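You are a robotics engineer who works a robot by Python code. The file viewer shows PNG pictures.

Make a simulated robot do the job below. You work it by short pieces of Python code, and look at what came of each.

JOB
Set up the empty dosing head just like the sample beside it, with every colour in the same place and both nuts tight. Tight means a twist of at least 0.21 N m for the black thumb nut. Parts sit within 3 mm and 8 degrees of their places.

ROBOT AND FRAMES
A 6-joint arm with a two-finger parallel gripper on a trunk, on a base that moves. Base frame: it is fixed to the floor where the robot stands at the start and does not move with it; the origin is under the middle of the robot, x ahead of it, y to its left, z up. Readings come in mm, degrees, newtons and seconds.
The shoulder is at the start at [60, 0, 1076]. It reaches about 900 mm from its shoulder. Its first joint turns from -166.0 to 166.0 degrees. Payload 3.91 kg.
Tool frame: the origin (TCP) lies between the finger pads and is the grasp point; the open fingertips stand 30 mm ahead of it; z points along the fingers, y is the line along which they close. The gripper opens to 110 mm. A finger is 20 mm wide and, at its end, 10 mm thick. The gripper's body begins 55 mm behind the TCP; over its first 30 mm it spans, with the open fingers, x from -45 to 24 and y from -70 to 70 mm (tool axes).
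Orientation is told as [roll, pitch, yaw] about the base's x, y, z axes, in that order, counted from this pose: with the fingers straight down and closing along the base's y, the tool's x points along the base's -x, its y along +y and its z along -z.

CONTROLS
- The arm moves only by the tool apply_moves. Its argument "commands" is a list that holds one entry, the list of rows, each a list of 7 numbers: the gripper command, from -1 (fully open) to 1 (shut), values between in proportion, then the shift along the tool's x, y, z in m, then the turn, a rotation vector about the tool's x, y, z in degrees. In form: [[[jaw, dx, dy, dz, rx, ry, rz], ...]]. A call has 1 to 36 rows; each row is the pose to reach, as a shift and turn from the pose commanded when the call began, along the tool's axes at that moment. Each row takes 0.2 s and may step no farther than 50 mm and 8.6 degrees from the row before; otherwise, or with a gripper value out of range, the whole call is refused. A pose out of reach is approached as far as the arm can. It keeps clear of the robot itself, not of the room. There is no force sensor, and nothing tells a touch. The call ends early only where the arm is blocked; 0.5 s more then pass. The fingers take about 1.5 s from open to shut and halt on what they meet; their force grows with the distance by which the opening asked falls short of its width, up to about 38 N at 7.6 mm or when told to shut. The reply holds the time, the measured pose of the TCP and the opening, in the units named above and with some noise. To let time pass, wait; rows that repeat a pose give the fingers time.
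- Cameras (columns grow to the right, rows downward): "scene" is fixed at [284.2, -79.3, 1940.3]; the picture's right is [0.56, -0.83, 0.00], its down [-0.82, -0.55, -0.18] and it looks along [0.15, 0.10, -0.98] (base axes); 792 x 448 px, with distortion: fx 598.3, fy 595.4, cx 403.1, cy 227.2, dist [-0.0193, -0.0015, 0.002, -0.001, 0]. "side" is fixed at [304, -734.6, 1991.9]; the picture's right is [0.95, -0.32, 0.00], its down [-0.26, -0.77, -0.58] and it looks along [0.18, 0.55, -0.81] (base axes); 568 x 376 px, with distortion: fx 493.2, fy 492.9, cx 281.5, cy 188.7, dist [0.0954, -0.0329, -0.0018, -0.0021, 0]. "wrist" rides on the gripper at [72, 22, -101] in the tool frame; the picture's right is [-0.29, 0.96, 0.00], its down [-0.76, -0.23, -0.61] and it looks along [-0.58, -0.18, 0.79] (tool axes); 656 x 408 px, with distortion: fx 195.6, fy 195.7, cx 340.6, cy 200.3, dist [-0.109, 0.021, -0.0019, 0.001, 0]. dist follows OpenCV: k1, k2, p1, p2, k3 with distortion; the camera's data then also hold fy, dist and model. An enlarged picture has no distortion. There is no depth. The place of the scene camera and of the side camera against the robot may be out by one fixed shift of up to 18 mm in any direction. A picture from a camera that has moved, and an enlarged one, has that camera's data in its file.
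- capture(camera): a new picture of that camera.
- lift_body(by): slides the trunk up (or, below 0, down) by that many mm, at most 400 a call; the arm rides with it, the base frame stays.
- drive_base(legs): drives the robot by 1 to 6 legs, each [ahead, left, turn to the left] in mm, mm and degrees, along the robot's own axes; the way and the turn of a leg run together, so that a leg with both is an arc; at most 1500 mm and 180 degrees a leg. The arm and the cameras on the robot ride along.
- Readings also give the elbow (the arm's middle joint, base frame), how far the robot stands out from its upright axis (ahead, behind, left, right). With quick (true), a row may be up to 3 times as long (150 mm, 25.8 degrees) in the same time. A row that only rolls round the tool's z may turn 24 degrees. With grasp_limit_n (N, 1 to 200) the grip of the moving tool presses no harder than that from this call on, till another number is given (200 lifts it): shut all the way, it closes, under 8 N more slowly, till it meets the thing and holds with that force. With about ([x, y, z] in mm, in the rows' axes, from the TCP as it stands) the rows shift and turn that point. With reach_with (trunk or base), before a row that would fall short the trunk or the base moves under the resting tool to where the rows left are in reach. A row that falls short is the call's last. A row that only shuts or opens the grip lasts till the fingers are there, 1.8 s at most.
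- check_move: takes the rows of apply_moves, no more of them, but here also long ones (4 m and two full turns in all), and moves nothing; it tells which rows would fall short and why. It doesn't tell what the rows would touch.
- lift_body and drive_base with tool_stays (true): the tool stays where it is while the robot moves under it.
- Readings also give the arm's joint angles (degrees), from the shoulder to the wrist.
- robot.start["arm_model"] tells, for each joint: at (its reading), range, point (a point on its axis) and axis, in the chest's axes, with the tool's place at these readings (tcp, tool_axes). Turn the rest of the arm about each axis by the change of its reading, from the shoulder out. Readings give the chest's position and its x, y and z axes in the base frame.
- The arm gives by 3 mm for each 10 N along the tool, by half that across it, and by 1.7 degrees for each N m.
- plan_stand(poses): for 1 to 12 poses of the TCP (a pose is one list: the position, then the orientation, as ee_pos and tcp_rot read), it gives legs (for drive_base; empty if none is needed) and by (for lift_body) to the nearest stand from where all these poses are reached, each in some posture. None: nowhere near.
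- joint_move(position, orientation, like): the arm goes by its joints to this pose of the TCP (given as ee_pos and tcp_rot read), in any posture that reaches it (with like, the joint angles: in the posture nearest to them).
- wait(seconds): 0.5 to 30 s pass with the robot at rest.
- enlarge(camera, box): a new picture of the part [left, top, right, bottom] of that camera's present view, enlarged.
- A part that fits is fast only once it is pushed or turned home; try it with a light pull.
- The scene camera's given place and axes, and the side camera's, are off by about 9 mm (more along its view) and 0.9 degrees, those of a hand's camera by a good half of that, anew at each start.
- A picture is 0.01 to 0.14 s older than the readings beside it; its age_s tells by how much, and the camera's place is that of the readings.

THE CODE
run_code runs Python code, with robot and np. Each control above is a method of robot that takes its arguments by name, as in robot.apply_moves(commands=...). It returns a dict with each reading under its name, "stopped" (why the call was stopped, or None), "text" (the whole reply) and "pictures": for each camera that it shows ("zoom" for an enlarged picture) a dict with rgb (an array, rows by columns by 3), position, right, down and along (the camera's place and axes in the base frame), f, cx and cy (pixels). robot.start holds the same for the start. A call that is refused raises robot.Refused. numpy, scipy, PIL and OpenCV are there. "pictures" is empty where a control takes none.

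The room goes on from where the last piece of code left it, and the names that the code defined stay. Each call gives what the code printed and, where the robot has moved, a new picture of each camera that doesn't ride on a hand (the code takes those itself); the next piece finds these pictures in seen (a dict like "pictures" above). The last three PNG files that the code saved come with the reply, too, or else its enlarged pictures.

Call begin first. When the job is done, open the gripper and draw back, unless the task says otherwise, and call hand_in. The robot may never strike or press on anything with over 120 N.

Request:
begin()

```text
The code runs in /workdir/runs/start0.
t: 0.0
ee_pos: [257.6, -223.7, 1208.8]
tcp_rot: [0.1, 0.0, 0.0]
gripper_width: 110.1
joint angles: [48.4, -1.3, 0.0, 90.4, 0.0, 90.9, -48.4]
elbow: [34.9, 29.6, 1437.8]
trunk travel left (down, up): [-516.0, 74.0]
robot x, y, heading: [-0.5, -3.2, 0.1]
stands out: [312.0, 296.0, 296.0, 296.0]
chest position: [-0.1, -0.1, 1074.9]
chest axes: [[1.0, 0.0, 0.0], [0.0, 1.0, -0.0002], [0.0, 0.0002, 1.0]]
at 0 s; pictures: scene, side
```

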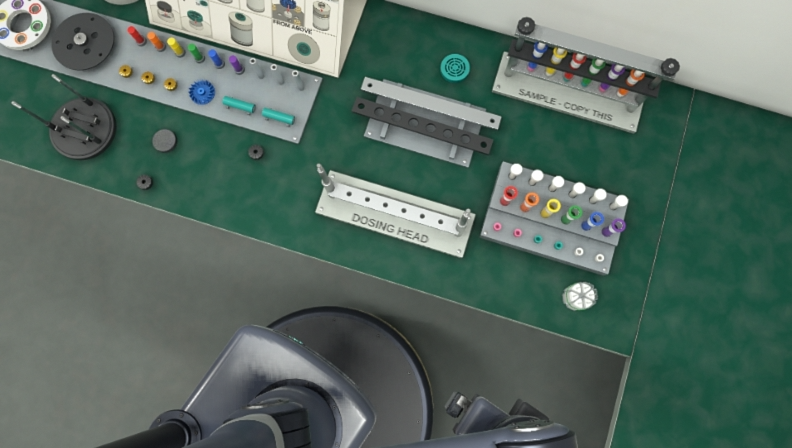

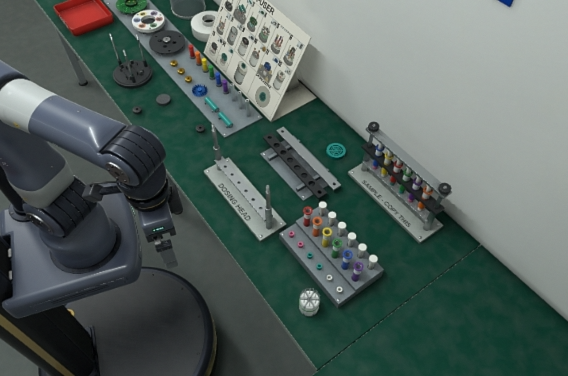

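```python
import numpy as np, cv2, json
from PIL import Image
print(robot.start.keys())
print(robot.start['arm_model'])
print(robot.start['text'])
def save(p,name):
    Image.fromarray(np.asarray(p['rgb']).astype(np.uint8)).save(name)
r=robot.enlarge(camera='scene',box=[480,0,700,140]); save(r['pictures']['zoom'],'a.png')
print({k:v for k,v in r['pictures']['zoom'].items() if k!='rgb'}, r['pictures']['zoom']['rgb'].shape)
r=robot.enlarge(camera='scene',box=[460,145,660,325]); save(r['pictures']['zoom'],'b.png')
r=robot.enlarge(camera='side',box=[335,110,470,250]); save(r['pictures']['zoom'],'c.png')
```

```text
dict_keys(['stopped', 'text', 't', 'ee_pos', 'tcp_rot', 'gripper_width', 'joint angles', 'elbow', 'trunk travel left (down, up)', 'robot x, y, heading', 'stands out', 'chest position', 'chest axes', 'pictures', 'arm_model'])
{'at': [48.43, -1.32, 0.0, 90.41, 0.0, 90.91, -48.43], 'range': [[-164.0, 164.0], [-84.0, 118.0], [0.0, 0.0], [2.0, 152.0], [-164.0, 164.0], [-115.0, 115.0], [-172.0, 172.0]], 'point': [[60.0, -0.1, -165.5], [60.0, -0.2, 0.2], [58.4, 1.7, 109.3], [34.6, 28.5, 363.4], [106.2, -52.3, 335.1], [257.8, -223.2, 338.7], [257.8, -223.2, 268.7]], 'axis': [[0.0, 0.0002, -1.0], [0.7481, 0.6636, 0.0001], [0.0, 0.0, 0.0], [0.7481, 0.6636, 0.0001], [0.6635, -0.748, 0.0158], [0.7481, 0.6636, 0.0001], [0.0, 0.0001, -1.0]], 'slides': [False, False, False, False, False, False, False], 'tcp': [257.8, -223.2, 133.7], 'tool_axes': [[-1.0, 0.0, 0.0], [0.0, 1.0, 0.0001], [0.0, 0.0001, -1.0]]}
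t: 0.0
ee_pos: [257.6, -223.7, 1208.8]
tcp_rot: [0.1, 0.0, 0.0]
gripper_width: 110.1
joint angles: [48.4, -1.3, 0.0, 90.4, 0.0, 90.9, -48.4]
elbow: [34.9, 29.6, 1437.8]
trunk travel left (down, up): [-516.0, 74.0]
robot x, y, heading: [-0.5, -3.2, 0.1]
stands out: [312.0, 296.0, 296.0, 296.0]
chest position: [-0.1, -0.1, 1074.9]
chest axes: [[1.0, 0.0, 0.0], [0.0, 1.0, -0.0002], [0.0, 0.0002, 1.0]]
{'position': array([ 284.2,  -79.3, 1940.3]), 'right': array([ 0.5581, -0.8297,  0.    ]), 'down': array([-0.8162, -0.5491, -0.1797]), 'along': array([ 0.1491,  0.1003, -0.9837]), 'f': 1864.6, 'cx': -192.1, 'cy': 720.6, 'age_s': 0.047} (447, 792, 3)
at 0 s; pictures: a.png, b.png, c.png
```

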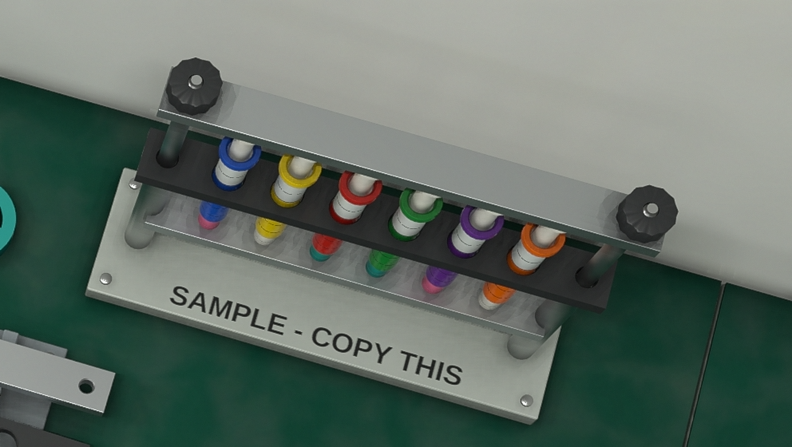

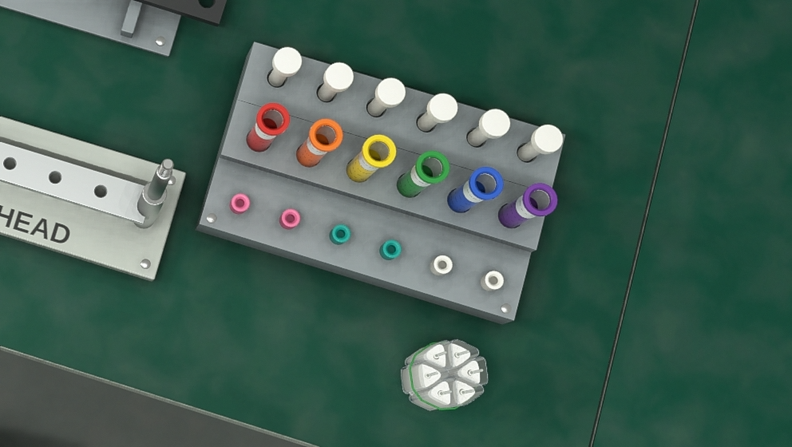

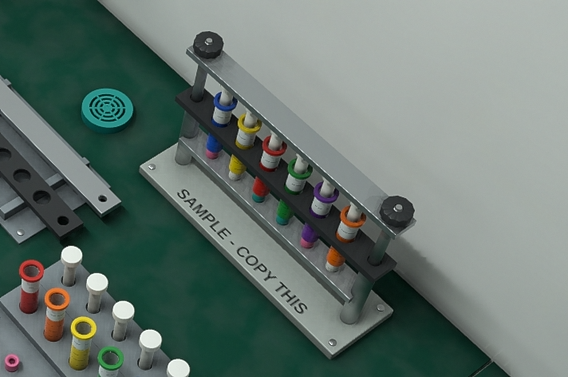

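```python
r=robot.enlarge(camera='scene',box=[300,60,520,270]); save(r['pictures']['zoom'],'a.png')
r=robot.enlarge(camera='side',box=[190,110,350,250]); save(r['pictures']['zoom'],'b.png')
r=robot.enlarge(camera='scene',box=[0,0,380,215]); save(r['pictures']['zoom'],'c.png')
```

```text
at 0 s; pictures: a.png, b.png, c.png
```

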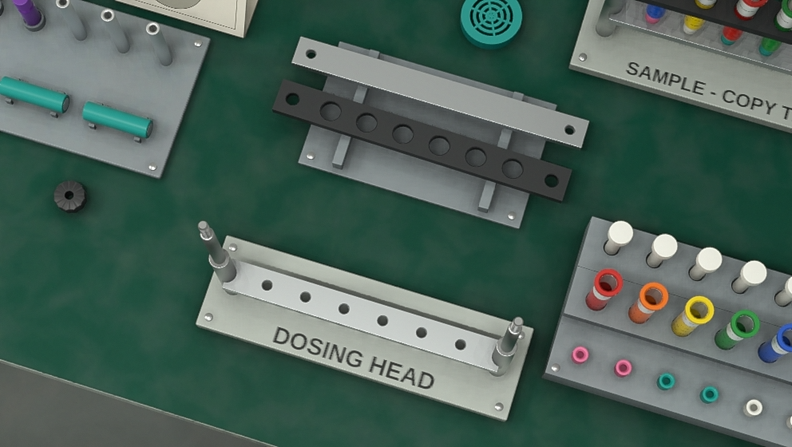

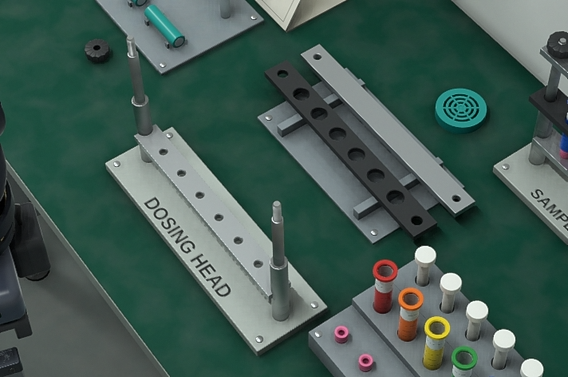

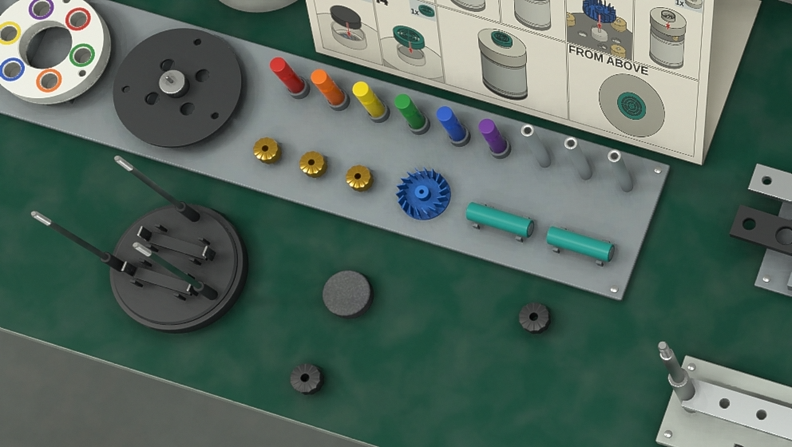

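```python
r=robot.enlarge(camera='side',box=[270,190,395,320]); save(r['pictures']['zoom'],'a.png')
r=robot.enlarge(camera='side',box=[355,135,450,230]); save(r['pictures']['zoom'],'b.png')
r=robot.capture(camera='wrist'); save(r['pictures']['wrist'],'c.png')
print({k:v for k,v in r['pictures']['wrist'].items() if k!='rgb'})
```

```text
{'position': array([ 186. , -200.9, 1308.2]), 'right': array([ 0.2889,  0.9574, -0.0017]), 'down': array([ 0.761 , -0.2286,  0.6071]), 'along': array([ 0.5808, -0.1767, -0.7947]), 'f': 195.6, 'cx': 340.6, 'cy': 200.3, 'fy': 195.7, 'dist': array([-0.109 ,  0.021 , -0.0019,  0.001 ,  0.    ]), 'model': 'radial', 'age_s': 0.028}
at 0 s; pictures: a.png, b.png, c.png
```

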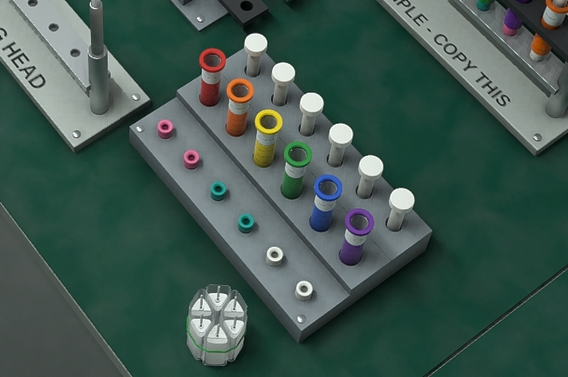

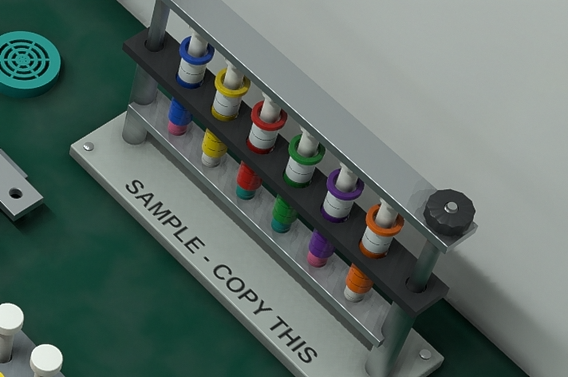

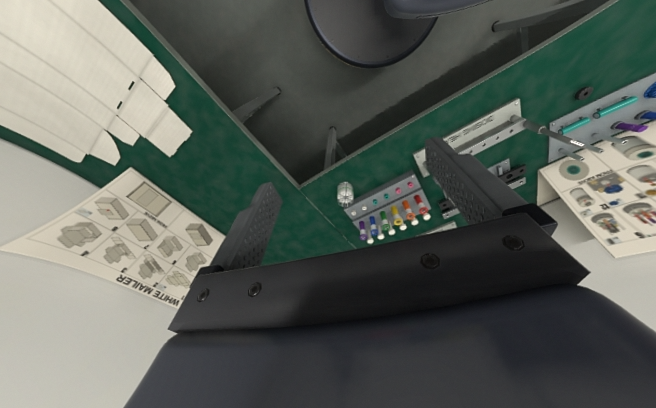

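```python
from scipy.spatial.transform import Rotation as Rot
from scipy.optimize import least_squares
import pickle,time
def camR(p): 
    R=np.array([p['right'],p['down'],p['along']],float).T
    u,s,vt=np.linalg.svd(R); return u@vt
def ray(p,uv):
    K=np.array([[p['f'],0,p['cx']],[0,p.get('fy',p['f']),p['cy']],[0,0,1.]])
    d=np.array(p.get('dist',np.zeros(5)),float)
    xy=cv2.undistortPointsIter(np.array([[uv]],float),K,d,None,None,(3,100,1e-9))[0,0]
    v=camR(p)@np.array([xy[0],xy[1],1.]); return np.array(p['position'],float),v/np.linalg.norm(v)
def proj(p,X):
    X=np.atleast_2d(np.array(X,float))
    c=(X-p['position'])@camR(p)
    x=c[:,0]/c[:,2];y=c[:,1]/c[:,2]
    d=np.array(p.get('dist',np.zeros(5)),float); r2=x*x+y*y
    k=1+d[0]*r2+d[1]*r2**2+d[4]*r2**3
    xd=x*k+2*d[2]*x*y+d[3]*(r2+2*x*x); yd=y*k+d[2]*(r2+2*y*y)+2*d[3]*x*y
    return np.stack([p['f']*xd+p['cx'],p.get('fy',p['f'])*yd+p['cy']],1)
def tri(rays):
    A=np.zeros((3,3));b=np.zeros(3)
    for o,v in rays:
        M=np.eye(3)-np.outer(v,v);A+=M;b+=M@o
    X=np.linalg.solve(A,b)
    return X,[round(float(np.linalg.norm(np.cross(X-o,v))),2) for o,v in rays]
def onz(p,uv,z):
    o,v=ray(p,uv); return o+v*(z-o[2])/v[2]
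np.set_printoptions(precision=2,suppress=True,linewidth=160)
A=robot.enlarge(camera='scene',box=[300,60,520,270])['pictures']['zoom']
B=robot.enlarge(camera='side',box=[190,110,350,250])['pictures']['zoom']
for n,a,b in [('postL top',(203,226),(130,40)),('postR top',(518,322),(277,205)),('h1',(267,285),(163,152)),('h6',(460,344),(259,264)),
  ('screwFL',(208,317),(116,164)),('screwFR',(499,406),(259,339)),('nutA',(69,194),(96,47)),('blkL',(292,99),(282,73)),('blkR',(551,180),(418,220)),
  ('silL',(310,53),(317,56)),('silR',(569,130),(456,199)),('red',(607,281),(385,270)),('pl1',(621,233),(425,254)),('tip1',(580,354),(341,332)),('teal',(491,14),(461,106))]:
    print(n,*tri([ray(A,a),ray(B,b)]))
r=robot.enlarge(camera='scene',box=[120,120,280,210]); save(r['pictures']['zoom'],'a.png')
r=robot.enlarge(camera='side',box=[120,85,220,145]); save(r['pictures']['zoom'],'b.png')
```

```text
postL top [ 423.53  181.42 1018.06] [8.29, 8.29]
postR top [ 498.34  -55.87 1015.43] [4.73, 4.73]
h1 [434.12 144.98 877.4 ] [8.02, 8.02]
h6 [487.35 -21.34 873.33] [5.28, 5.28]
screwFL [386.62 182.11 830.14] [8.75, 8.75]
screwFR [468.54 -78.4  827.19] [5.53, 5.53]
nutA [405.97 349.12 841.68] [10.89, 10.89]
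blkL [592.23 228.93 857.58] [7.25, 7.25]
blkR [664.99  -5.41 848.71] [4.04, 4.04]
silL [637.53 240.06 858.78] [7.06, 7.06]
silR [712.84   6.28 850.73] [4.39, 4.39]
red [591.81 -95.83 920.06] [4.28, 4.28]
pl1 [637.99 -83.64 908.17] [3.7, 3.7]
tip1 [ 542.78 -112.11  855.21] [4.46, 4.46]
teal [768.02 126.45 848.21] [5.05, 5.05]
at 0 s; pictures: a.png, b.png
```

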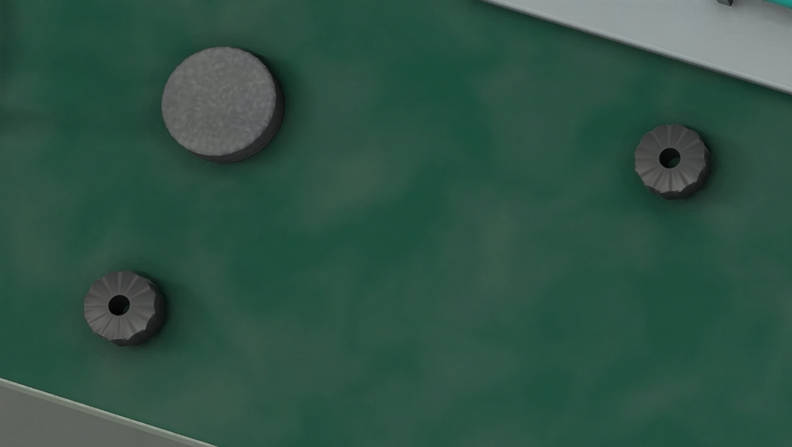

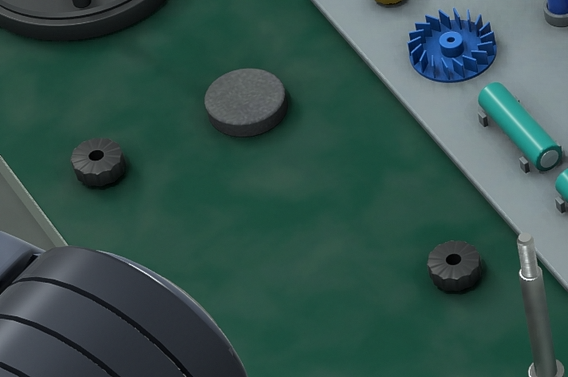

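```python
R0=np.diag([-1.,1,-1])
def rpy2R(a): return Rot.from_euler('xyz',a,degrees=True).as_matrix()@R0
def R2rpy(R): return Rot.from_matrix(R@R0).as_euler('xyz',degrees=True)
class S: pass
st=S(); st.p=np.array([257.7,-223.4,1208.7]); st.R=rpy2R([0,0,0]); st.jaw=-1.; st.last=robot.start
def jaw_of(w): return float(np.clip(1-2*w/110.,-1,1))
def meas(n=1):
    P=[];Q=[];W=[]
    for i in range(n):
        r=robot.capture(camera='wrist') if False else robot.wait(seconds=0.5)
        P.append(r['ee_pos']);Q.append(Rot.from_matrix(rpy2R(r['tcp_rot'])).as_quat());W.append(r['gripper_width'])
    st.last=r
    return np.mean(P,0),Rot.from_quat(Q).mean().as_matrix(),np.mean(W)
def rows_to(way,step=40,astep=7):
    rows=[];p0,Ra,j0=st.p,st.R,st.jaw;poses=[]
    for w in way:
        p1=np.array(w[0],float);Rb=w[1];j=w[2] if len(w)>2 and w[2] is not None else j0
        s=w[3] if len(w)>3 else step
        rv=Rot.from_matrix(Ra.T@Rb).as_rotvec()
        ang=np.degrees(np.linalg.norm(rv))
        n=max(1,int(np.ceil(np.linalg.norm(p1-p0)/s-1e-6)),int(np.ceil(ang/astep-1e-6)))
        for i in range(1,n+1):
            poses.append((p0+(p1-p0)*i/n,Ra@Rot.from_rotvec(rv*i/n).as_matrix(),j))
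        p0,Ra,j0=p1,Rb,j
    return poses
def rel(poses):
    return [[float(j)]+(st.R.T@(p-st.p)/1000).tolist()+Rot.from_matrix(st.R.T@R).as_rotvec(degrees=True).tolist() for p,R,j in poses]
def path(way,step=40,astep=7,verbose=True,**kw):
    poses=rows_to(way,step,astep)
    for k in range(0,len(poses),36):
        ch=poses[k:k+36]
        r=robot.apply_moves(commands=[rel(ch)],**kw); st.last=r
        st.p,st.R,st.jaw=ch[-1]
        if r['stopped']:
            print('STOPPED',r['text'])
            st.p=np.array(r['ee_pos']);st.R=rpy2R(r['tcp_rot']); raise RuntimeError('stopped')
    if verbose: rep(r)
    return r
def rep(r):
    e=np.array(r['ee_pos'])-st.p; a=Rot.from_matrix(rpy2R(r['tcp_rot'])@st.R.T).as_rotvec(degrees=True)
    print('t',r['t'],'pos',r['ee_pos'],'rot',r['tcp_rot'],'err',e,a,'w',r['gripper_width'],'q',r['joint angles'])
def go(p=None,R=None,jaw=None,**kw):
    return path([(st.p if p is None else p,st.R if R is None else R,jaw)],**kw)
def chk(way):
    poses=[(np.array(w[0],float),w[1],st.jaw) for w in way]
    r=robot.check_move(commands=[rel(poses)]); return r['text']
H=17.5
print(chk([([450,60,1150],rpy2R([0,0,H]))]))
r=go([420,50,1150],rpy2R([0,0,H]))
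print(r['text'], r['pictures'].keys())
for i in range(6):
    r=robot.wait(seconds=0.5); print(r['ee_pos'],r['tcp_rot'],r['gripper_width'],r['chest position'])
r=robot.capture(camera='wrist'); save(r['pictures']['wrist'],'c.png'); print(r['text'])
```

```text
every row is in reach
t 2.9 pos [421.7, 50.4, 1150.1] rot [-0.1, -0.2, 17.1] err [1.7 0.4 0.1] [-0.04 -0.22 -0.4 ] w 110.1 q [-7.9, 10.4, 0.0, 88.9, 0.1, 80.4, -9.3]
t: 2.9
ee_pos: [421.7, 50.4, 1150.1]
tcp_rot: [-0.1, -0.2, 17.1]
gripper_width: 110.1
joint angles: [-7.9, 10.4, 0.0, 88.9, 0.1, 80.4, -9.3]
elbow: [97.0, 5.2, 1440.0]
joints allow a turn about the tool's z of: [180.0, -160.0]
trunk travel left (down, up): [-516.0, 74.0]
robot x, y, heading: [-0.5, -3.2, 0.1]
stands out: [468.0, 296.0, 296.0, 296.0]
chest position: [0.3, 0.3, 1074.9]
chest axes: [[1.0, 0.0, -0.0003], [0.0, 1.0, -0.0005], [0.0003, 0.0005, 1.0]] dict_keys([])
[421.7, 50.4, 1150.1] [-0.1, -0.2, 17.1] 110.1 [0.3, 0.3, 1074.9]
[421.7, 50.3, 1150.0] [-0.1, -0.2, 17.1] 110.1 [0.3, 0.3, 1074.9]
[421.7, 50.3, 1150.0] [-0.1, -0.2, 17.1] 110.1 [0.3, 0.3, 1074.9]
[421.7, 50.4, 1150.1] [-0.1, -0.2, 17.1] 110.1 [0.3, 0.3, 1074.9]
[421.7, 50.3, 1150.0] [-0.1, -0.2, 17.1] 110.1 [0.3, 0.3, 1074.9]
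[421.7, 50.4, 1150.1] [-0.1, -0.2, 17.1] 110.1 [0.3, 0.3, 1074.9]
taken
at 6 s; pictures: scene, side, c.png
```

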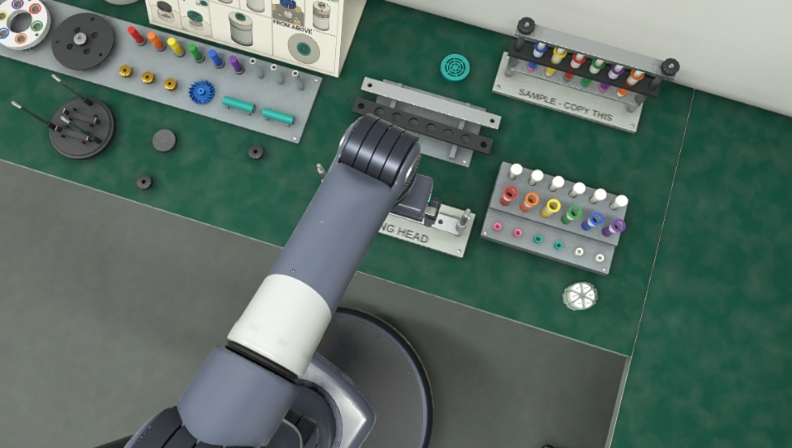

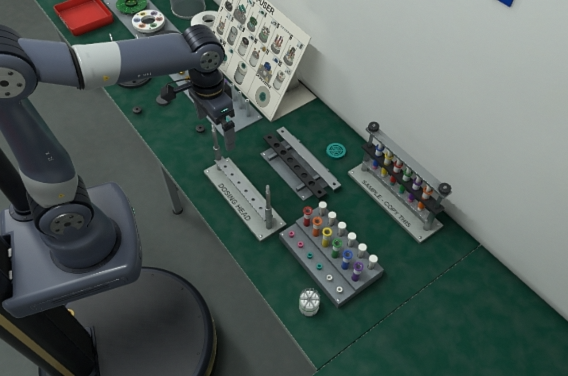

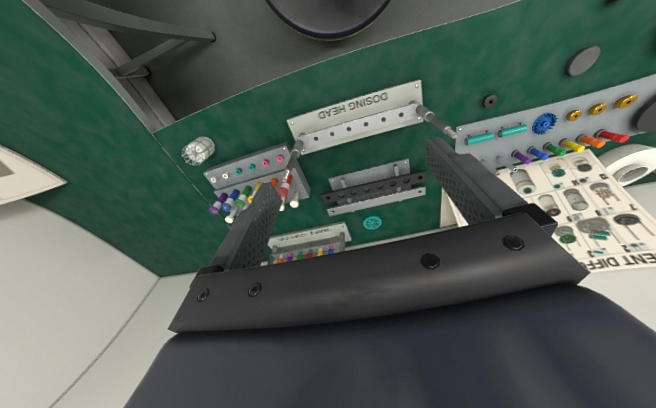

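```python
r=robot.enlarge(camera='side',box=[140,40,270,170]); save(r['pictures']['zoom'],'a.png')
r=robot.enlarge(camera='wrist',box=[260,60,460,180]); save(r['pictures']['zoom'],'b.png'); print(r['text']); print(r.keys())
print({k:v for k,v in r['pictures']['zoom'].items() if k!='rgb'})
r=robot.capture(camera='wrist');print({k:v for k,v in r['pictures']['wrist'].items() if k!='rgb'})
```

```text
3.01 times; it has an f, cx and cy of its own
dict_keys(['stopped', 'text', '3.01 times; it has an f, cx and cy of its own', 'pictures'])
{'position': array([ 345.7,   49.5, 1248.3]), 'right': array([-0.01,  1.  ,  0.  ]), 'down': array([0.79, 0.  , 0.61]), 'along': array([ 0.61,  0.  , -0.79]), 'f': 589.6, 'cx': 262.0, 'cy': 467.3, 'age_s': 0.033}
{'position': array([ 345.7,   49.5, 1248.3]), 'right': array([-0.01,  1.  ,  0.  ]), 'down': array([0.79, 0.  , 0.61]), 'along': array([ 0.61,  0.  , -0.79]), 'f': 195.6, 'cx': 340.6, 'cy': 200.3, 'fy': 195.7, 'dist': array([-0.11,  0.02, -0.  ,  0.  ,  0.  ]), 'model': 'radial', 'age_s': 0.033}
at 6 s; pictures: a.png, b.png
```

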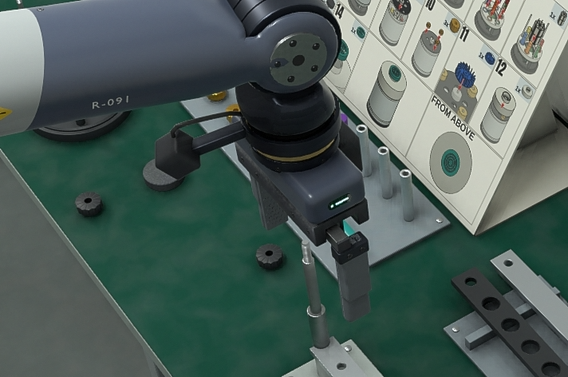

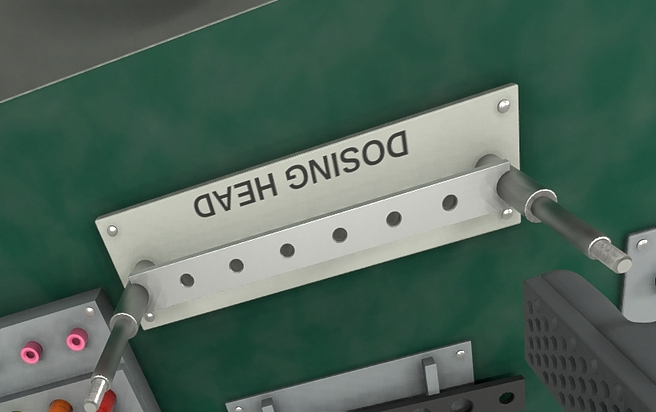

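```python
np.set_printoptions(precision=2,suppress=True,linewidth=160)
def wcap():
    return robot.capture(camera='wrist')['pictures']['wrist']
def zoom_at(cam,base,X,z=6.,full=None):
    W,Hh={'wrist':(656,408),'scene':(792,448),'side':(568,376)}[cam]
    u,v=proj(base,X)[0]
    w,h=W/z,Hh/z
    l=int(np.clip(u-w/2,0,W-w-1));t=int(np.clip(v-h/2,0,Hh-h-1))
    return robot.enlarge(camera=cam,box=[l,t,int(l+w),int(t+h)])['pictures']['zoom']
def hf(a,b,z=0): # head-aligned rough frame: a = away from robot, b = to the left
    h=np.radians(H); return np.array([461+a*np.cos(h)-b*np.sin(h),62+a*np.sin(h)+b*np.cos(h),z])
views=[]
def grab(targets,z=4.):
    r=robot.wait(seconds=0.5); st.last=r
    b=wcap(); zs=[zoom_at('wrist',b,X,z) for X in targets]
    v=dict(pos=np.array(r['ee_pos']),rot=np.array(r['tcp_rot']),base=b,zs=zs,q=r['joint angles'],cmd=(st.p.copy(),st.R.copy()))
    views.append(v); return v
TG=[hf(-15,-80,855),hf(-15,0,855),hf(-15,80,855)]
plan=[(hf(-30,0,1100),[0,0,H]),(hf(-30,60,1100),[0,0,H]),(hf(-30,-70,1100),[0,0,H]),(hf(0,0,1100),[0,20,H]),(hf(40,0,1100),[0,35,H]),(hf(-80,0,1130),[0,-15,H]),
      (hf(-20,0,1110),[20,10,H]),(hf(-20,0,1110),[-20,10,H]),(hf(0,-20,1100),[0,15,H+45]),(hf(0,-20,1100),[0,15,H+90]),(hf(0,0,1100),[0,15,H+135]),
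      (hf(0,20,1100),[0,15,H-45]),(hf(0,20,1100),[0,15,H-90]),(hf(0,0,1100),[0,15,H-135]),(hf(0,0,1180),[0,15,H-90])]
for p,a in plan: print(chk([(p,rpy2R(a))]),end=' | ')
print()
for p,a in plan[:8]:
    go(p,rpy2R(a)); grab(TG)
def mosaic(ims,cols=2,scale=1.):
    ims=[np.asarray(i['rgb'] if isinstance(i,dict) else i) for i in ims]
    h=max(i.shape[0] for i in ims);w=max(i.shape[1] for i in ims)
    rows=(len(ims)+cols-1)//cols
    M=np.zeros((rows*h,cols*w,3),np.uint8)
    for k,i in enumerate(ims): M[k//cols*h:k//cols*h+i.shape[0],k%cols*w:k%cols*w+i.shape[1]]=i
    if scale!=1: M=cv2.resize(M,None,fx=scale,fy=scale,interpolation=cv2.INTER_AREA if scale<1 else cv2.INTER_CUBIC)
    return M
def sv(M,name): Image.fromarray(np.asarray(M['rgb'] if isinstance(M,dict) else M).astype(np.uint8)).save(name)
sv(mosaic([v['zs'][1] for v in views],3,0.7),'a.png')
```

```text
every row is in reach | every row is in reach | every row is in reach | every row is in reach | every row is in reach | every row is in reach | every row is in reach | every row is in reach | every row is in reach | every row is in reach | every row is in reach | every row is in reach | every row is in reach | every row is in reach | every row is in reach | 
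t 6.8 pos [433.0, 54.1, 1099.4] rot [0.0, 0.0, 17.4] err [ 0.61  1.12 -0.6 ] [ 0.   0.  -0.1] w 110.1 q [-8.2, 14.9, 0.0, 92.5, 0.0, 72.5, -9.4]
t 8.2 pos [414.8, 111.6, 1100.7] rot [-0.1, -0.1, 17.4] err [0.45 1.4  0.7 ] [-0.07 -0.13 -0.1 ] w 110.1 q [-17.4, 13.9, 0.0, 93.7, -0.1, 72.3, -0.1]
t 10.6 pos [453.4, -13.4, 1100.9] rot [0.0, 0.0, 17.4] err [-0.04  0.38  0.9 ] [ 0.   0.  -0.1] w 110.1 q [2.1, 17.4, 0.0, 89.5, 0.0, 73.0, -19.6]
t 12.3 pos [460.8, 63.2, 1100.2] rot [-0.1, 20.2, 17.6] err [-0.2  1.2  0.2] [-0.15  0.16  0.13] w 110.1 q [-10.2, 30.2, 0.0, 74.3, -2.7, 95.5, -7.2]
t 14.5 pos [498.6, 74.6, 1100.9] rot [0.2, 34.9, 17.6] err [-0.55  0.57  0.9 ] [ 0.19 -0.05 -0.01] w 110.1 q [-11.2, 44.7, 0.0, 54.9, -3.9, 115.0, -7.0]
t 17.2 pos [383.4, 37.7, 1130.5] rot [0.0, -14.8, 17.7] err [-1.3  -0.24  0.5 ] [-0.06  0.19  0.2 ] w 110.1 q [-4.6, -2.3, 0.0, 106.1, 3.7, 61.8, -14.4]
t 19.1 pos [442.5, 56.5, 1110.6] rot [19.8, 10.1, 17.8] err [0.57 0.51 0.6 ] [-0.22  0.04  0.33] w 110.1 q [0.1, 23.8, 0.0, 81.9, 15.8, 90.0, -18.2]
t 21.3 pos [441.4, 57.5, 1111.3] rot [-19.9, 10.0, 17.8] err [-0.53  1.51  1.3 ] [0.09 0.03 0.28] w 110.1 q [-18.7, 20.6, 0.0, 86.1, -19.9, 83.8, 3.2]
at 22 s; pictures: scene, side, a.png
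```

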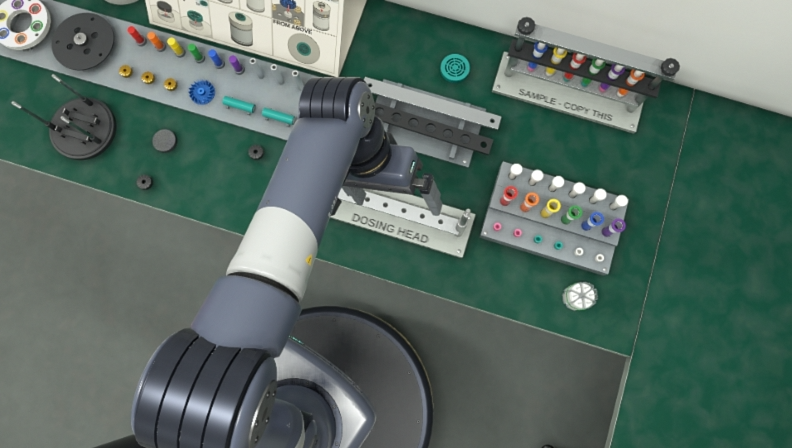

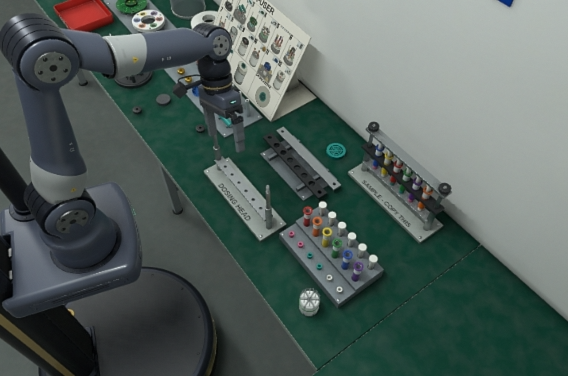

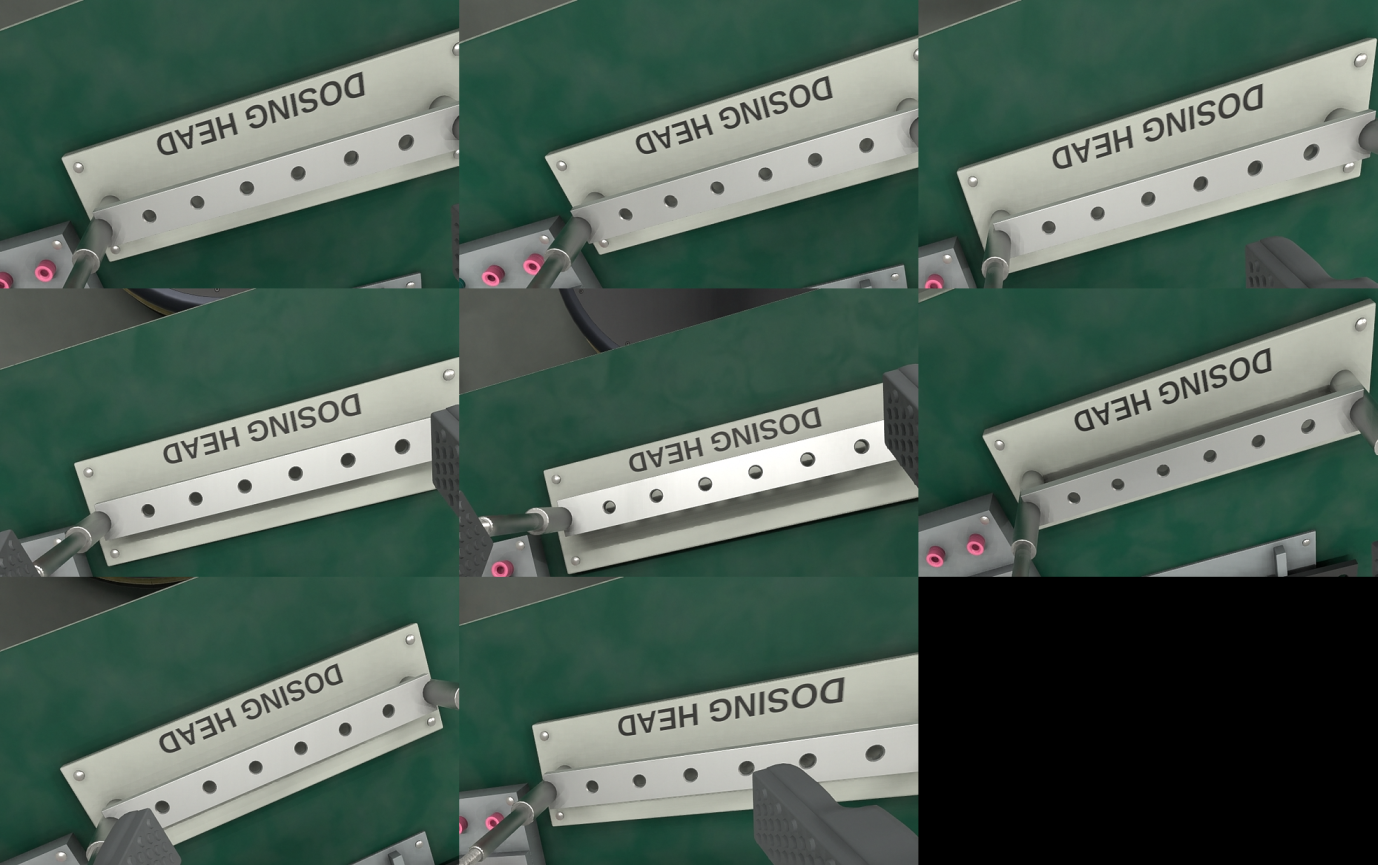

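```python
for p,a in plan[8:11]:
    go(p,rpy2R(a)); grab(TG)
go(hf(0,0,1110),rpy2R([0,10,H+20]))
for p,a in plan[11:]:
    go(p,rpy2R(a)); grab(TG)
go(hf(-20,0,1120),rpy2R([0,0,H])); grab(TG)
def ortho(p,c,size,res=0.25,ang=None):
    # top-down view on the plane z=c[2]; picture up = away from robot, right = robot's right
    h=np.radians(H if ang is None else ang); ea=np.array([np.cos(h),np.sin(h),0]); eb=np.array([-np.sin(h),np.cos(h),0])
    w,hh=int(size[0]/res),int(size[1]/res)
    U,V=np.meshgrid(np.arange(w),np.arange(hh))
    f=lambda u,v: np.array(c,float)-np.multiply.outer((np.asarray(u)-(w-1)/2)*res,eb)-np.multiply.outer((np.asarray(v)-(hh-1)/2)*res,ea)
    uv=proj(p,f(U.ravel(),V.ravel())).astype(np.float32)
    im=cv2.remap(np.asarray(p['rgb']),uv[:,0].reshape(hh,w),uv[:,1].reshape(hh,w),cv2.INTER_CUBIC)
    return im,f
sv(mosaic([ortho(v['zs'][1],hf(-10,0,875),(300,120),0.7)[0] for v in views],3),'a.png')
```

```text
t 23.6 pos [466.8, 43.3, 1100.8] rot [0.2, 14.9, 62.8] err [-0.21  0.37  0.8 ] [0.18 0.13 0.25] w 110.1 q [-11.6, 24.7, 0.0, 80.9, -11.5, 84.1, -49.0]
t 25.8 pos [466.2, 43.3, 1101.3] rot [0.0, 15.1, 107.8] err [-0.81  0.37  1.3 ] [-0.1  -0.03  0.3 ] w 110.1 q [-13.4, 18.9, 0.0, 88.7, -15.7, 71.9, -89.6]
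t 28.2 pos [459.7, 62.8, 1101.0] rot [0.3, 15.1, 152.6] err [-1.3  0.8  1. ] [-0.3   0.04  0.02] w 110.1 q [-14.0, 13.4, 0.0, 95.4, -11.7, 60.4, -133.6]
t 32.6 pos [460.2, 62.3, 1111.2] rot [0.2, 9.9, 37.3] err [-0.8  0.3  1.2] [ 0.22  0.04 -0.23] w 110.1 q [-10.8, 23.4, 0.0, 80.2, -4.2, 85.4, -25.7]
t 35.0 pos [455.4, 81.7, 1101.7] rot [-0.3, 15.2, -27.6] err [0.41 0.63 1.7 ] [-0.16  0.31 -0.02] w 110.1 q [-7.2, 25.6, 0.0, 79.8, 8.5, 87.3, 33.4]
t 37.5 pos [454.6, 81.3, 1101.3] rot [0.1, 15.1, -72.7] err [-0.39  0.23  1.3 ] [ 0.12 -0.06 -0.23] w 110.1 q [-4.0, 20.4, 0.0, 86.9, 15.3, 76.6, 72.7]
t 39.8 pos [460.4, 61.7, 1101.3] rot [0.1, 14.8, -117.6] err [-0.6 -0.3  1.3] [-0.22  0.01 -0.13] w 110.1 q [-2.2, 15.2, 0.0, 93.2, 14.2, 64.7, 114.5]
t 42.3 pos [461.5, 62.7, 1181.9] rot [0.0, 14.7, -72.7] err [0.5 0.7 1.9] [-0.29 -0.09 -0.2 ] w 110.1 q [-1.6, 17.8, 0.0, 75.9, 14.2, 90.4, 73.9]
t 45.8 pos [442.5, 57.4, 1120.9] rot [-0.2, 0.0, 17.8] err [0.57 1.41 0.9 ] [-0.19 -0.06  0.3 ] w 110.1 q [-8.4, 15.1, 0.0, 88.5, -0.2, 76.4, -9.2]
at 46 s; pictures: scene, side, a.png
```

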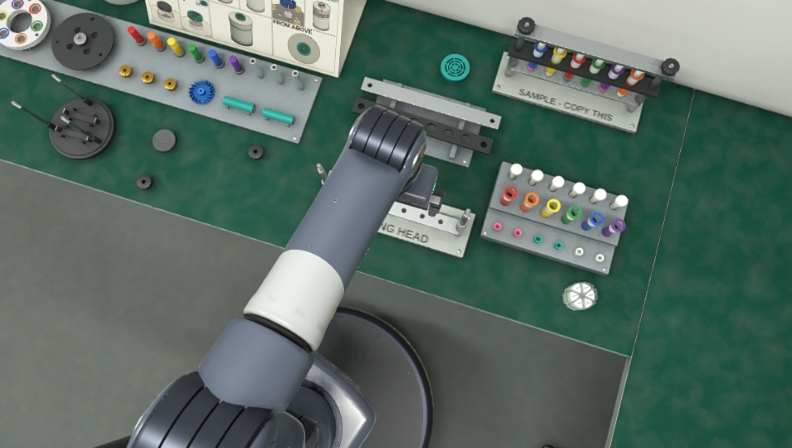

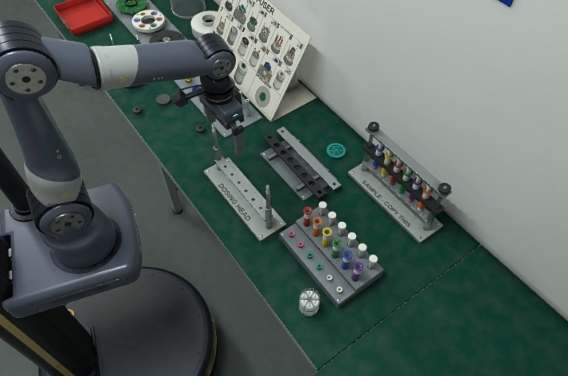

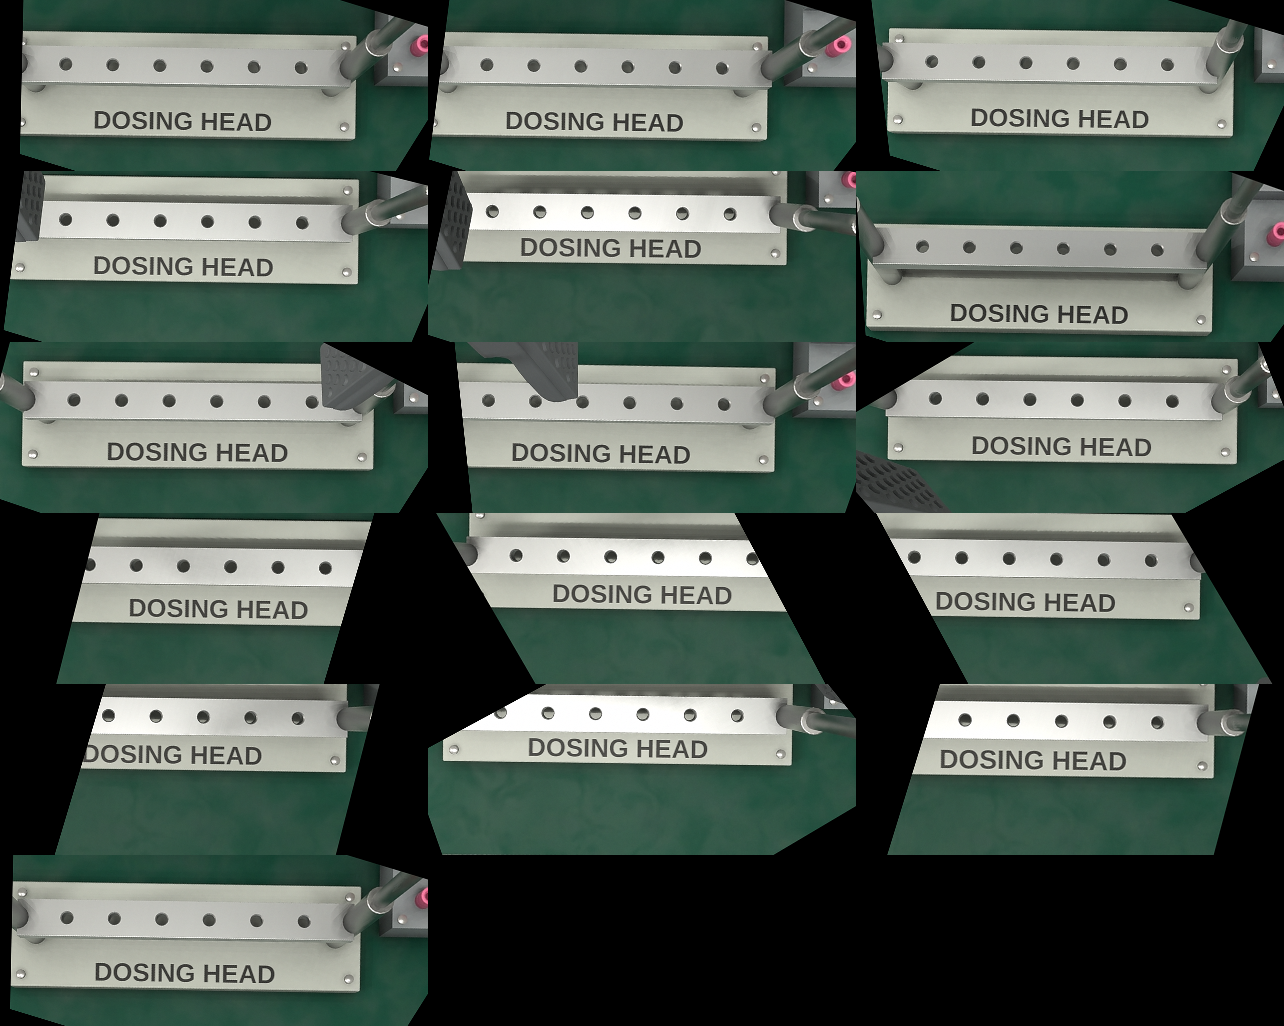

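```python
from scipy import ndimage as ndi
def gray(im): return cv2.cvtColor(np.asarray(im),cv2.COLOR_RGB2GRAY).astype(np.float32)
def fitcirc(P):
    P=np.array(P,float); keep=np.ones(len(P),bool)
    for it in range(5):
        Q=P[keep];A=np.c_[2*Q,np.ones(len(Q))];s=np.linalg.lstsq(A,(Q**2).sum(1),rcond=None)[0]
        c=s[:2];r=np.sqrt(s[2]+c@c);e=np.linalg.norm(P-c,axis=1)-r
        keep=np.abs(e)<max(2.5*1.48*np.median(np.abs(e)),0.15)
    return c,r,float(np.std(e[keep])),keep.mean()
def edge_circle(g,c,r0,r1,sign=1,angs=None,it=2):
    c=np.array(c,float)
    angs=np.linspace(0,2*np.pi,72,endpoint=False) if angs is None else angs
    for k in range(it):
        rs=np.arange(r0,r1,0.25);P=[]
        for a in angs:
            d=np.array([np.cos(a),np.sin(a)]);pts=c+rs[:,None]*d
            v=ndi.map_coordinates(g,[pts[:,1],pts[:,0]],order=1,mode='nearest')
            dv=ndi.gaussian_filter1d(v,3,order=1); dv=np.abs(dv) if sign==0 else dv*sign
            i=int(np.argmax(dv))
            if 0<i<len(rs)-1:
                o=0.5*(dv[i-1]-dv[i+1])/(dv[i-1]-2*dv[i]+dv[i+1]-1e-9);P.append(c+(rs[i]+o*.25)*d)
        if len(P)<10: return None
        c,r,s,k=fitcirc(P)
    return c,r,s,k*len(P)/len(angs)
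obs=[] # (view, zoomidx, id, uv)
res=0.25
for vi,v in enumerate(views):
  for zi,p in enumerate(v['zs']):
    im,f=ortho(p,hf(-5,0,875),(240,50),res); g=gray(im)
    m=(cv2.GaussianBlur(g,(0,0),2)<0.72*cv2.medianBlur(g.astype(np.uint8),91)).astype(np.uint8)
    m=ndi.binary_fill_holes(m).astype(np.uint8)
    n,lab,stt,cen=cv2.connectedComponentsWithStats(m)
    for i in range(1,n):
        if 28<stt[i,2]<44 and 22<stt[i,3]<44 and stt[i,4]>300:
            e=edge_circle(g,cen[i],12,24)
            if e is None: continue
            c,r,s,k=e
            if s<0.4 and k>0.8 and 16<r<20:
                X=f(c[0],c[1]); b=(X-hf(0,0,875))@(hf(0,1)-hf(0,0))
                k=int(round((103-b)/33)); 
                obs.append((vi,zi,'h%d'%k,proj(p,X)[0],b,r*res))
for k in range(-1,8):
    L=[o for o in obs if o[2]=='h%d'%k]
    if L: print(k,len(L),np.min([o[4] for o in L]),np.max([o[4] for o in L]),np.mean([o[5] for o in L]))
```

```text
0 17 87.30220233009244 108.56625338721929 4.586729989758725
1 15 54.38787578471727 74.52065986725039 4.589974597910793
2 18 21.37500400197759 37.828790778792396 4.597597172967445
3 17 -11.706999714622418 4.427694406022173 4.600486108541968
4 12 -44.83107912209108 -28.799314439723666 4.612300372283376
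5 7 -78.09671745932826 -62.04651348835485 4.62972103811786
at 46 s; pictures: none, as the robot has not moved
```

```python
res=0.3
ref,fref=ortho(views[0]['zs'][1],hf(-45,20,830),(200,60),res)
gref=gray(ref)
m=(cv2.GaussianBlur(gref,(0,0),1)<110).astype(np.uint8)
n,lab,stt,cen=cv2.connectedComponentsWithStats(m)
L=[(cen[i],stt[i]) for i in range(1,n) if 35<stt[i,3]<65 and stt[i,2]<65]
L.sort(key=lambda x:x[0][0]); print(len(L))
obs2=[]
for vi,v in enumerate(views):
  for zi,p in enumerate(v['zs']):
    im,f=ortho(p,hf(-45,20,830),(240,100),res); g=gray(im)
    for li in [0,2,4,5,6,7,9]:
        c=np.round(L[li][0]).astype(int); hw,hh=45,32
        T=gref[c[1]-hh:c[1]+hh+1,c[0]-hw:c[0]+hw+1]
        Rm=cv2.matchTemplate(g,T,cv2.TM_CCOEFF_NORMED)
        ex=np.array([c[0]+(g.shape[1]-gref.shape[1])/2-hw,c[1]+(g.shape[0]-gref.shape[0])/2-hh])
        Y,Xx=np.mgrid[:Rm.shape[0],:Rm.shape[1]]; Rm[np.hypot(Xx-ex[0],Y-ex[1])>80]=0
        y,x=np.unravel_index(np.argmax(Rm),Rm.shape)
        if Rm[y,x]>0.9 and 0<y<Rm.shape[0]-1 and 0<x<Rm.shape[1]-1:
            dx=0.5*(Rm[y,x-1]-Rm[y,x+1])/(Rm[y,x-1]-2*Rm[y,x]+Rm[y,x+1]);dy=0.5*(Rm[y-1,x]-Rm[y+1,x])/(Rm[y-1,x]-2*Rm[y,x]+Rm[y+1,x])
            obs2.append((vi,zi,'L%d'%li,proj(p,f(x+dx+hw,y+dy+hh))[0]))
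allo=[o[:4] for o in obs]+obs2
ids=sorted(set(o[2] for o in allo)); print(len(allo),ids)
def fix(p,d):
    q=dict(p);R=camR(p);q['position']=np.array(p['position'])+R@d[:3];R2=R@Rot.from_rotvec(np.radians(d[3:6])).as_matrix()
    q['right'],q['down'],q['along']=R2.T; return q
X0=np.array([tri([ray(views[o[0]]['zs'][o[1]],o[3]) for o in allo if o[2]==i])[0] for i in ids])
def resid(x):
    d=x[:6];X=x[6:].reshape(-1,3);cache={};out=[]
    for vi,zi,i,uv in allo:
        if (vi,zi) not in cache: cache[vi,zi]=proj(fix(views[vi]['zs'][zi],d),X)
        out.append(cache[vi,zi][ids.index(i)]-uv)
    return np.concatenate(out)
sol=least_squares(resid,np.r_[np.zeros(6),X0.ravel()],loss='soft_l1',f_scale=1.)
print(sol.x[:6]); 
for i,X in zip(ids,sol.x[6:].reshape(-1,3)): print(i,X)
rr=resid(sol.x).reshape(-1,2); print('rms',rr.std())
for vi in range(len(views)):
    k=[j for j,o in enumerate(allo) if o[0]==vi]; print(vi,len(k),rr[k].mean(0),rr[k].std(0))
```

```text
10
347 ['L0', 'L2', 'L4', 'L5', 'L6', 'L7', 'L9', 'h0', 'h1', 'h2', 'h3', 'h4', 'h5']
[-11.67  -1.42  10.02  -0.47   1.25   0.2 ]
L0 [424.29 141.14 789.07]
L2 [434.17 109.47 789.1 ]
L4 [440.42  89.09 788.95]
L5 [445.    73.74 789.02]
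L6 [452.18  51.59 788.76]
L7 [456.27  37.82 788.73]
L9 [465.33   7.51 788.78]
h0 [449.94 170.17 834.78]
h1 [460.73 135.37 834.07]
h2 [471.38 100.35 834.84]
h3 [481.93  65.39 835.85]
h4 [492.89  30.92 833.09]
h5 [503.34  -3.95 832.56]
rms 1.1848299576999908
0 25 [-0.48  0.6 ] [0.07 0.14]
1 22 [0.41 0.41] [0.65 0.07]
2 27 [ 0.15 -2.63] [0.55 0.39]
3 34 [-1.31 -2.68] [0.4  0.61]
4 20 [-2.13  1.1 ] [0.19 0.11]
5 22 [-0.98 -1.48] [0.18 0.21]
6 35 [0.79 0.09] [0.21 0.54]
7 23 [0.26 0.43] [0.52 0.25]
8 36 [0.59 0.13] [0.41 0.28]
9 26 [-0.1   0.46] [0.39 0.83]
10 15 [-0.38 -1.1 ] [0.16 0.44]
11 16 [0.14 0.64] [0.09 0.2 ]
code10:40: RuntimeWarning: Mean of empty slice.
  k=[j for j,o in enumerate(allo) if o[0]==vi]; print(vi,len(k),rr[k].mean(0),rr[k].std(0))
numpy/_core/_methods.py:136: RuntimeWarning: invalid value encountered in divide
  ret = um.true_divide(
numpy/_core/_methods.py:222: RuntimeWarning: Degrees of freedom <= 0 for slice
  ret = _var(a, axis=axis, dtype=dtype, out=out, ddof=ddof,
numpy/_core/_methods.py:180: RuntimeWarning: invalid value encountered in divide
  arrmean = um.true_divide(arrmean, div, out=arrmean,
numpy/_core/_methods.py:211: RuntimeWarning: invalid value encountered in divide
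  ret = um.true_divide(
12 0 [nan nan] [nan nan]
13 0 [nan nan] [nan nan]
14 17 [-0.16  0.24] [0.06 0.2 ]
15 29 [1.84 0.84] [0.1  0.28]
at 46 s; pictures: none, as the robot has not moved
```

```python
def detect(d,Xs):
    out=[]
    Lz=np.mean([Xs[k][2] for k in Xs if k[0]=='L']); hz=np.mean([Xs[k][2] for k in Xs if k[0]=='h'])
    p0=fix(views[0]['zs'][1],d)
    T={}
    for k in Xs:
        if k[0]=='L':
            uv=[o[3] for o in obs2 if o[0]==0 and o[1]==1 and o[2]==k][0]
            T[k]=gray(ortho(p0,onz(p0,uv,Lz),(27,19.5),0.3)[0])
    for vi,v in enumerate(views):
      for zi,p in enumerate(v['zs']):
        q=fix(p,d)
        for k,X in Xs.items():
            uv=proj(q,X)[0]
            if not(25<uv[0]<630 and 25<uv[1]<385): continue
            if k[0]=='h':
                im,f=ortho(q,[X[0],X[1],hz],(24,24),0.25)
                e=edge_circle(gray(im),(47.5,47.5),10,32,it=3)
                if e and e[2]<0.4 and e[3]>0.8 and 17<e[1]<23: out.append((vi,zi,k,proj(q,f(*e[0]))[0]))
            else:
                im,f=ortho(q,[X[0],X[1],Lz],(45,37.5),0.3)
                Rm=cv2.matchTemplate(gray(im),T[k],cv2.TM_CCOEFF_NORMED);y,x=np.unravel_index(np.argmax(Rm),Rm.shape)
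                if Rm[y,x]>0.9 and 0<y<Rm.shape[0]-1 and 0<x<Rm.shape[1]-1:
                    dx=0.5*(Rm[y,x-1]-Rm[y,x+1])/(Rm[y,x-1]-2*Rm[y,x]+Rm[y,x+1]);dy=0.5*(Rm[y-1,x]-Rm[y+1,x])/(Rm[y-1,x]-2*Rm[y,x]+Rm[y+1,x])
                    out.append((vi,zi,k,proj(q,f(x+dx+(T[k].shape[1]-1)/2,y+dy+(T[k].shape[0]-1)/2))[0]))
    return out
for it in range(2):
    allo=detect(sol.x[:6],dict(zip(ids,sol.x[6:].reshape(-1,3))))
    sol=least_squares(resid,sol.x,loss='soft_l1',f_scale=2.)
print(len(allo),sol.x[:6]); 
for i,X in zip(ids,sol.x[6:].reshape(-1,3)): print(i,X)
rr=resid(sol.x).reshape(-1,2); print('rms',rr.std())
for vi in range(len(views)):
    k=[j for j,o in enumerate(allo) if o[0]==vi]
    if k: print(vi,len(k),rr[k].mean(0),rr[k].std(0))
for v in views:
    R=rpy2R(v['rot']); print(R.T@(v['base']['position']-v['pos']), Rot.from_matrix(R.T@camR(v['base'])).as_rotvec(degrees=True))
```

```text
450 [-10.38  -0.67   9.67  -0.4    1.08   0.24]
L0 [424.53 141.65 788.7 ]
L2 [434.42 109.99 788.53]
L4 [440.63  89.51 788.49]
L5 [445.18  74.08 788.7 ]
L6 [452.35  51.94 788.35]
L7 [456.39  38.09 788.55]
L9 [465.45   7.66 788.53]
h0 [449.67 169.96 836.9 ]
h1 [460.2  135.23 836.76]
h2 [470.83 100.53 836.67]
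h3 [481.36  65.95 836.68]
h4 [491.74  31.37 836.1 ]
h5 [502.2   -3.2  836.22]
rms 1.3356633077092535
0 25 [-0.51  0.73] [0.1  0.08]
1 22 [0.61 0.71] [0.44 0.08]
2 27 [ 0.08 -2.89] [0.28 0.21]
3 35 [-1.1  -3.16] [0.38 0.38]
4 36 [-1.49  1.1 ] [0.42 0.16]
5 22 [-1.09 -1.1 ] [0.15 0.12]
6 34 [ 1.39 -0.09] [0.34 0.13]
7 24 [0.18 0.08] [0.45 0.44]
8 35 [0.82 0.32] [0.5  0.37]
9 25 [-0.18  1.19] [0.45 0.34]
10 26 [-1.14 -1.5 ] [0.49 0.67]
11 26 [0.83 0.26] [0.5  0.23]
12 23 [-3.1   1.29] [0.42 0.35]
13 33 [0.85 0.22] [0.8  0.18]
14 29 [ 0.48 -0.25] [0.55 0.19]
15 28 [1.86 0.92] [0.2  0.17]
[ 72.04  22.26 -99.6 ] [-25.89 -34.81 102.45]
[ 73.4   22.27 -98.3 ] [-25.74 -34.86 102.44]
[ 70.55  20.33 -98.9 ] [-25.91 -34.76 102.38]
[ 68.92  21.58 -98.55] [-25.84 -34.74 102.59]
[  69.73   22.12 -100.76] [-25.67 -34.82 102.38]
[ 71.21  22.54 -99.14] [-25.66 -34.84 102.61]
[ 71.47  20.2  -99.56] [-25.65 -34.77 102.65]
[ 70.92  20.48 -99.95] [-25.89 -34.73 102.55]
[ 72.06  20.81 -99.92] [-25.73 -34.92 102.47]
[ 71.38  21.85 -98.47] [-25.73 -34.82 102.59]
[ 71.06  21.68 -98.8 ] [-25.72 -34.59 102.55]
[ 70.8   21.11 -98.11] [-25.73 -34.78 102.35]
[ 71.43  24.08 -98.95] [-25.78 -34.74 102.54]
[ 71.82  22.44 -99.31] [-25.73 -34.78 102.45]
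[ 71.57  21.11 -99.  ] [-25.79 -34.89 102.55]
[  73.01   20.15 -100.37] [-25.78 -34.74 102.61]
at 46 s; pictures: none, as the robot has not moved
```

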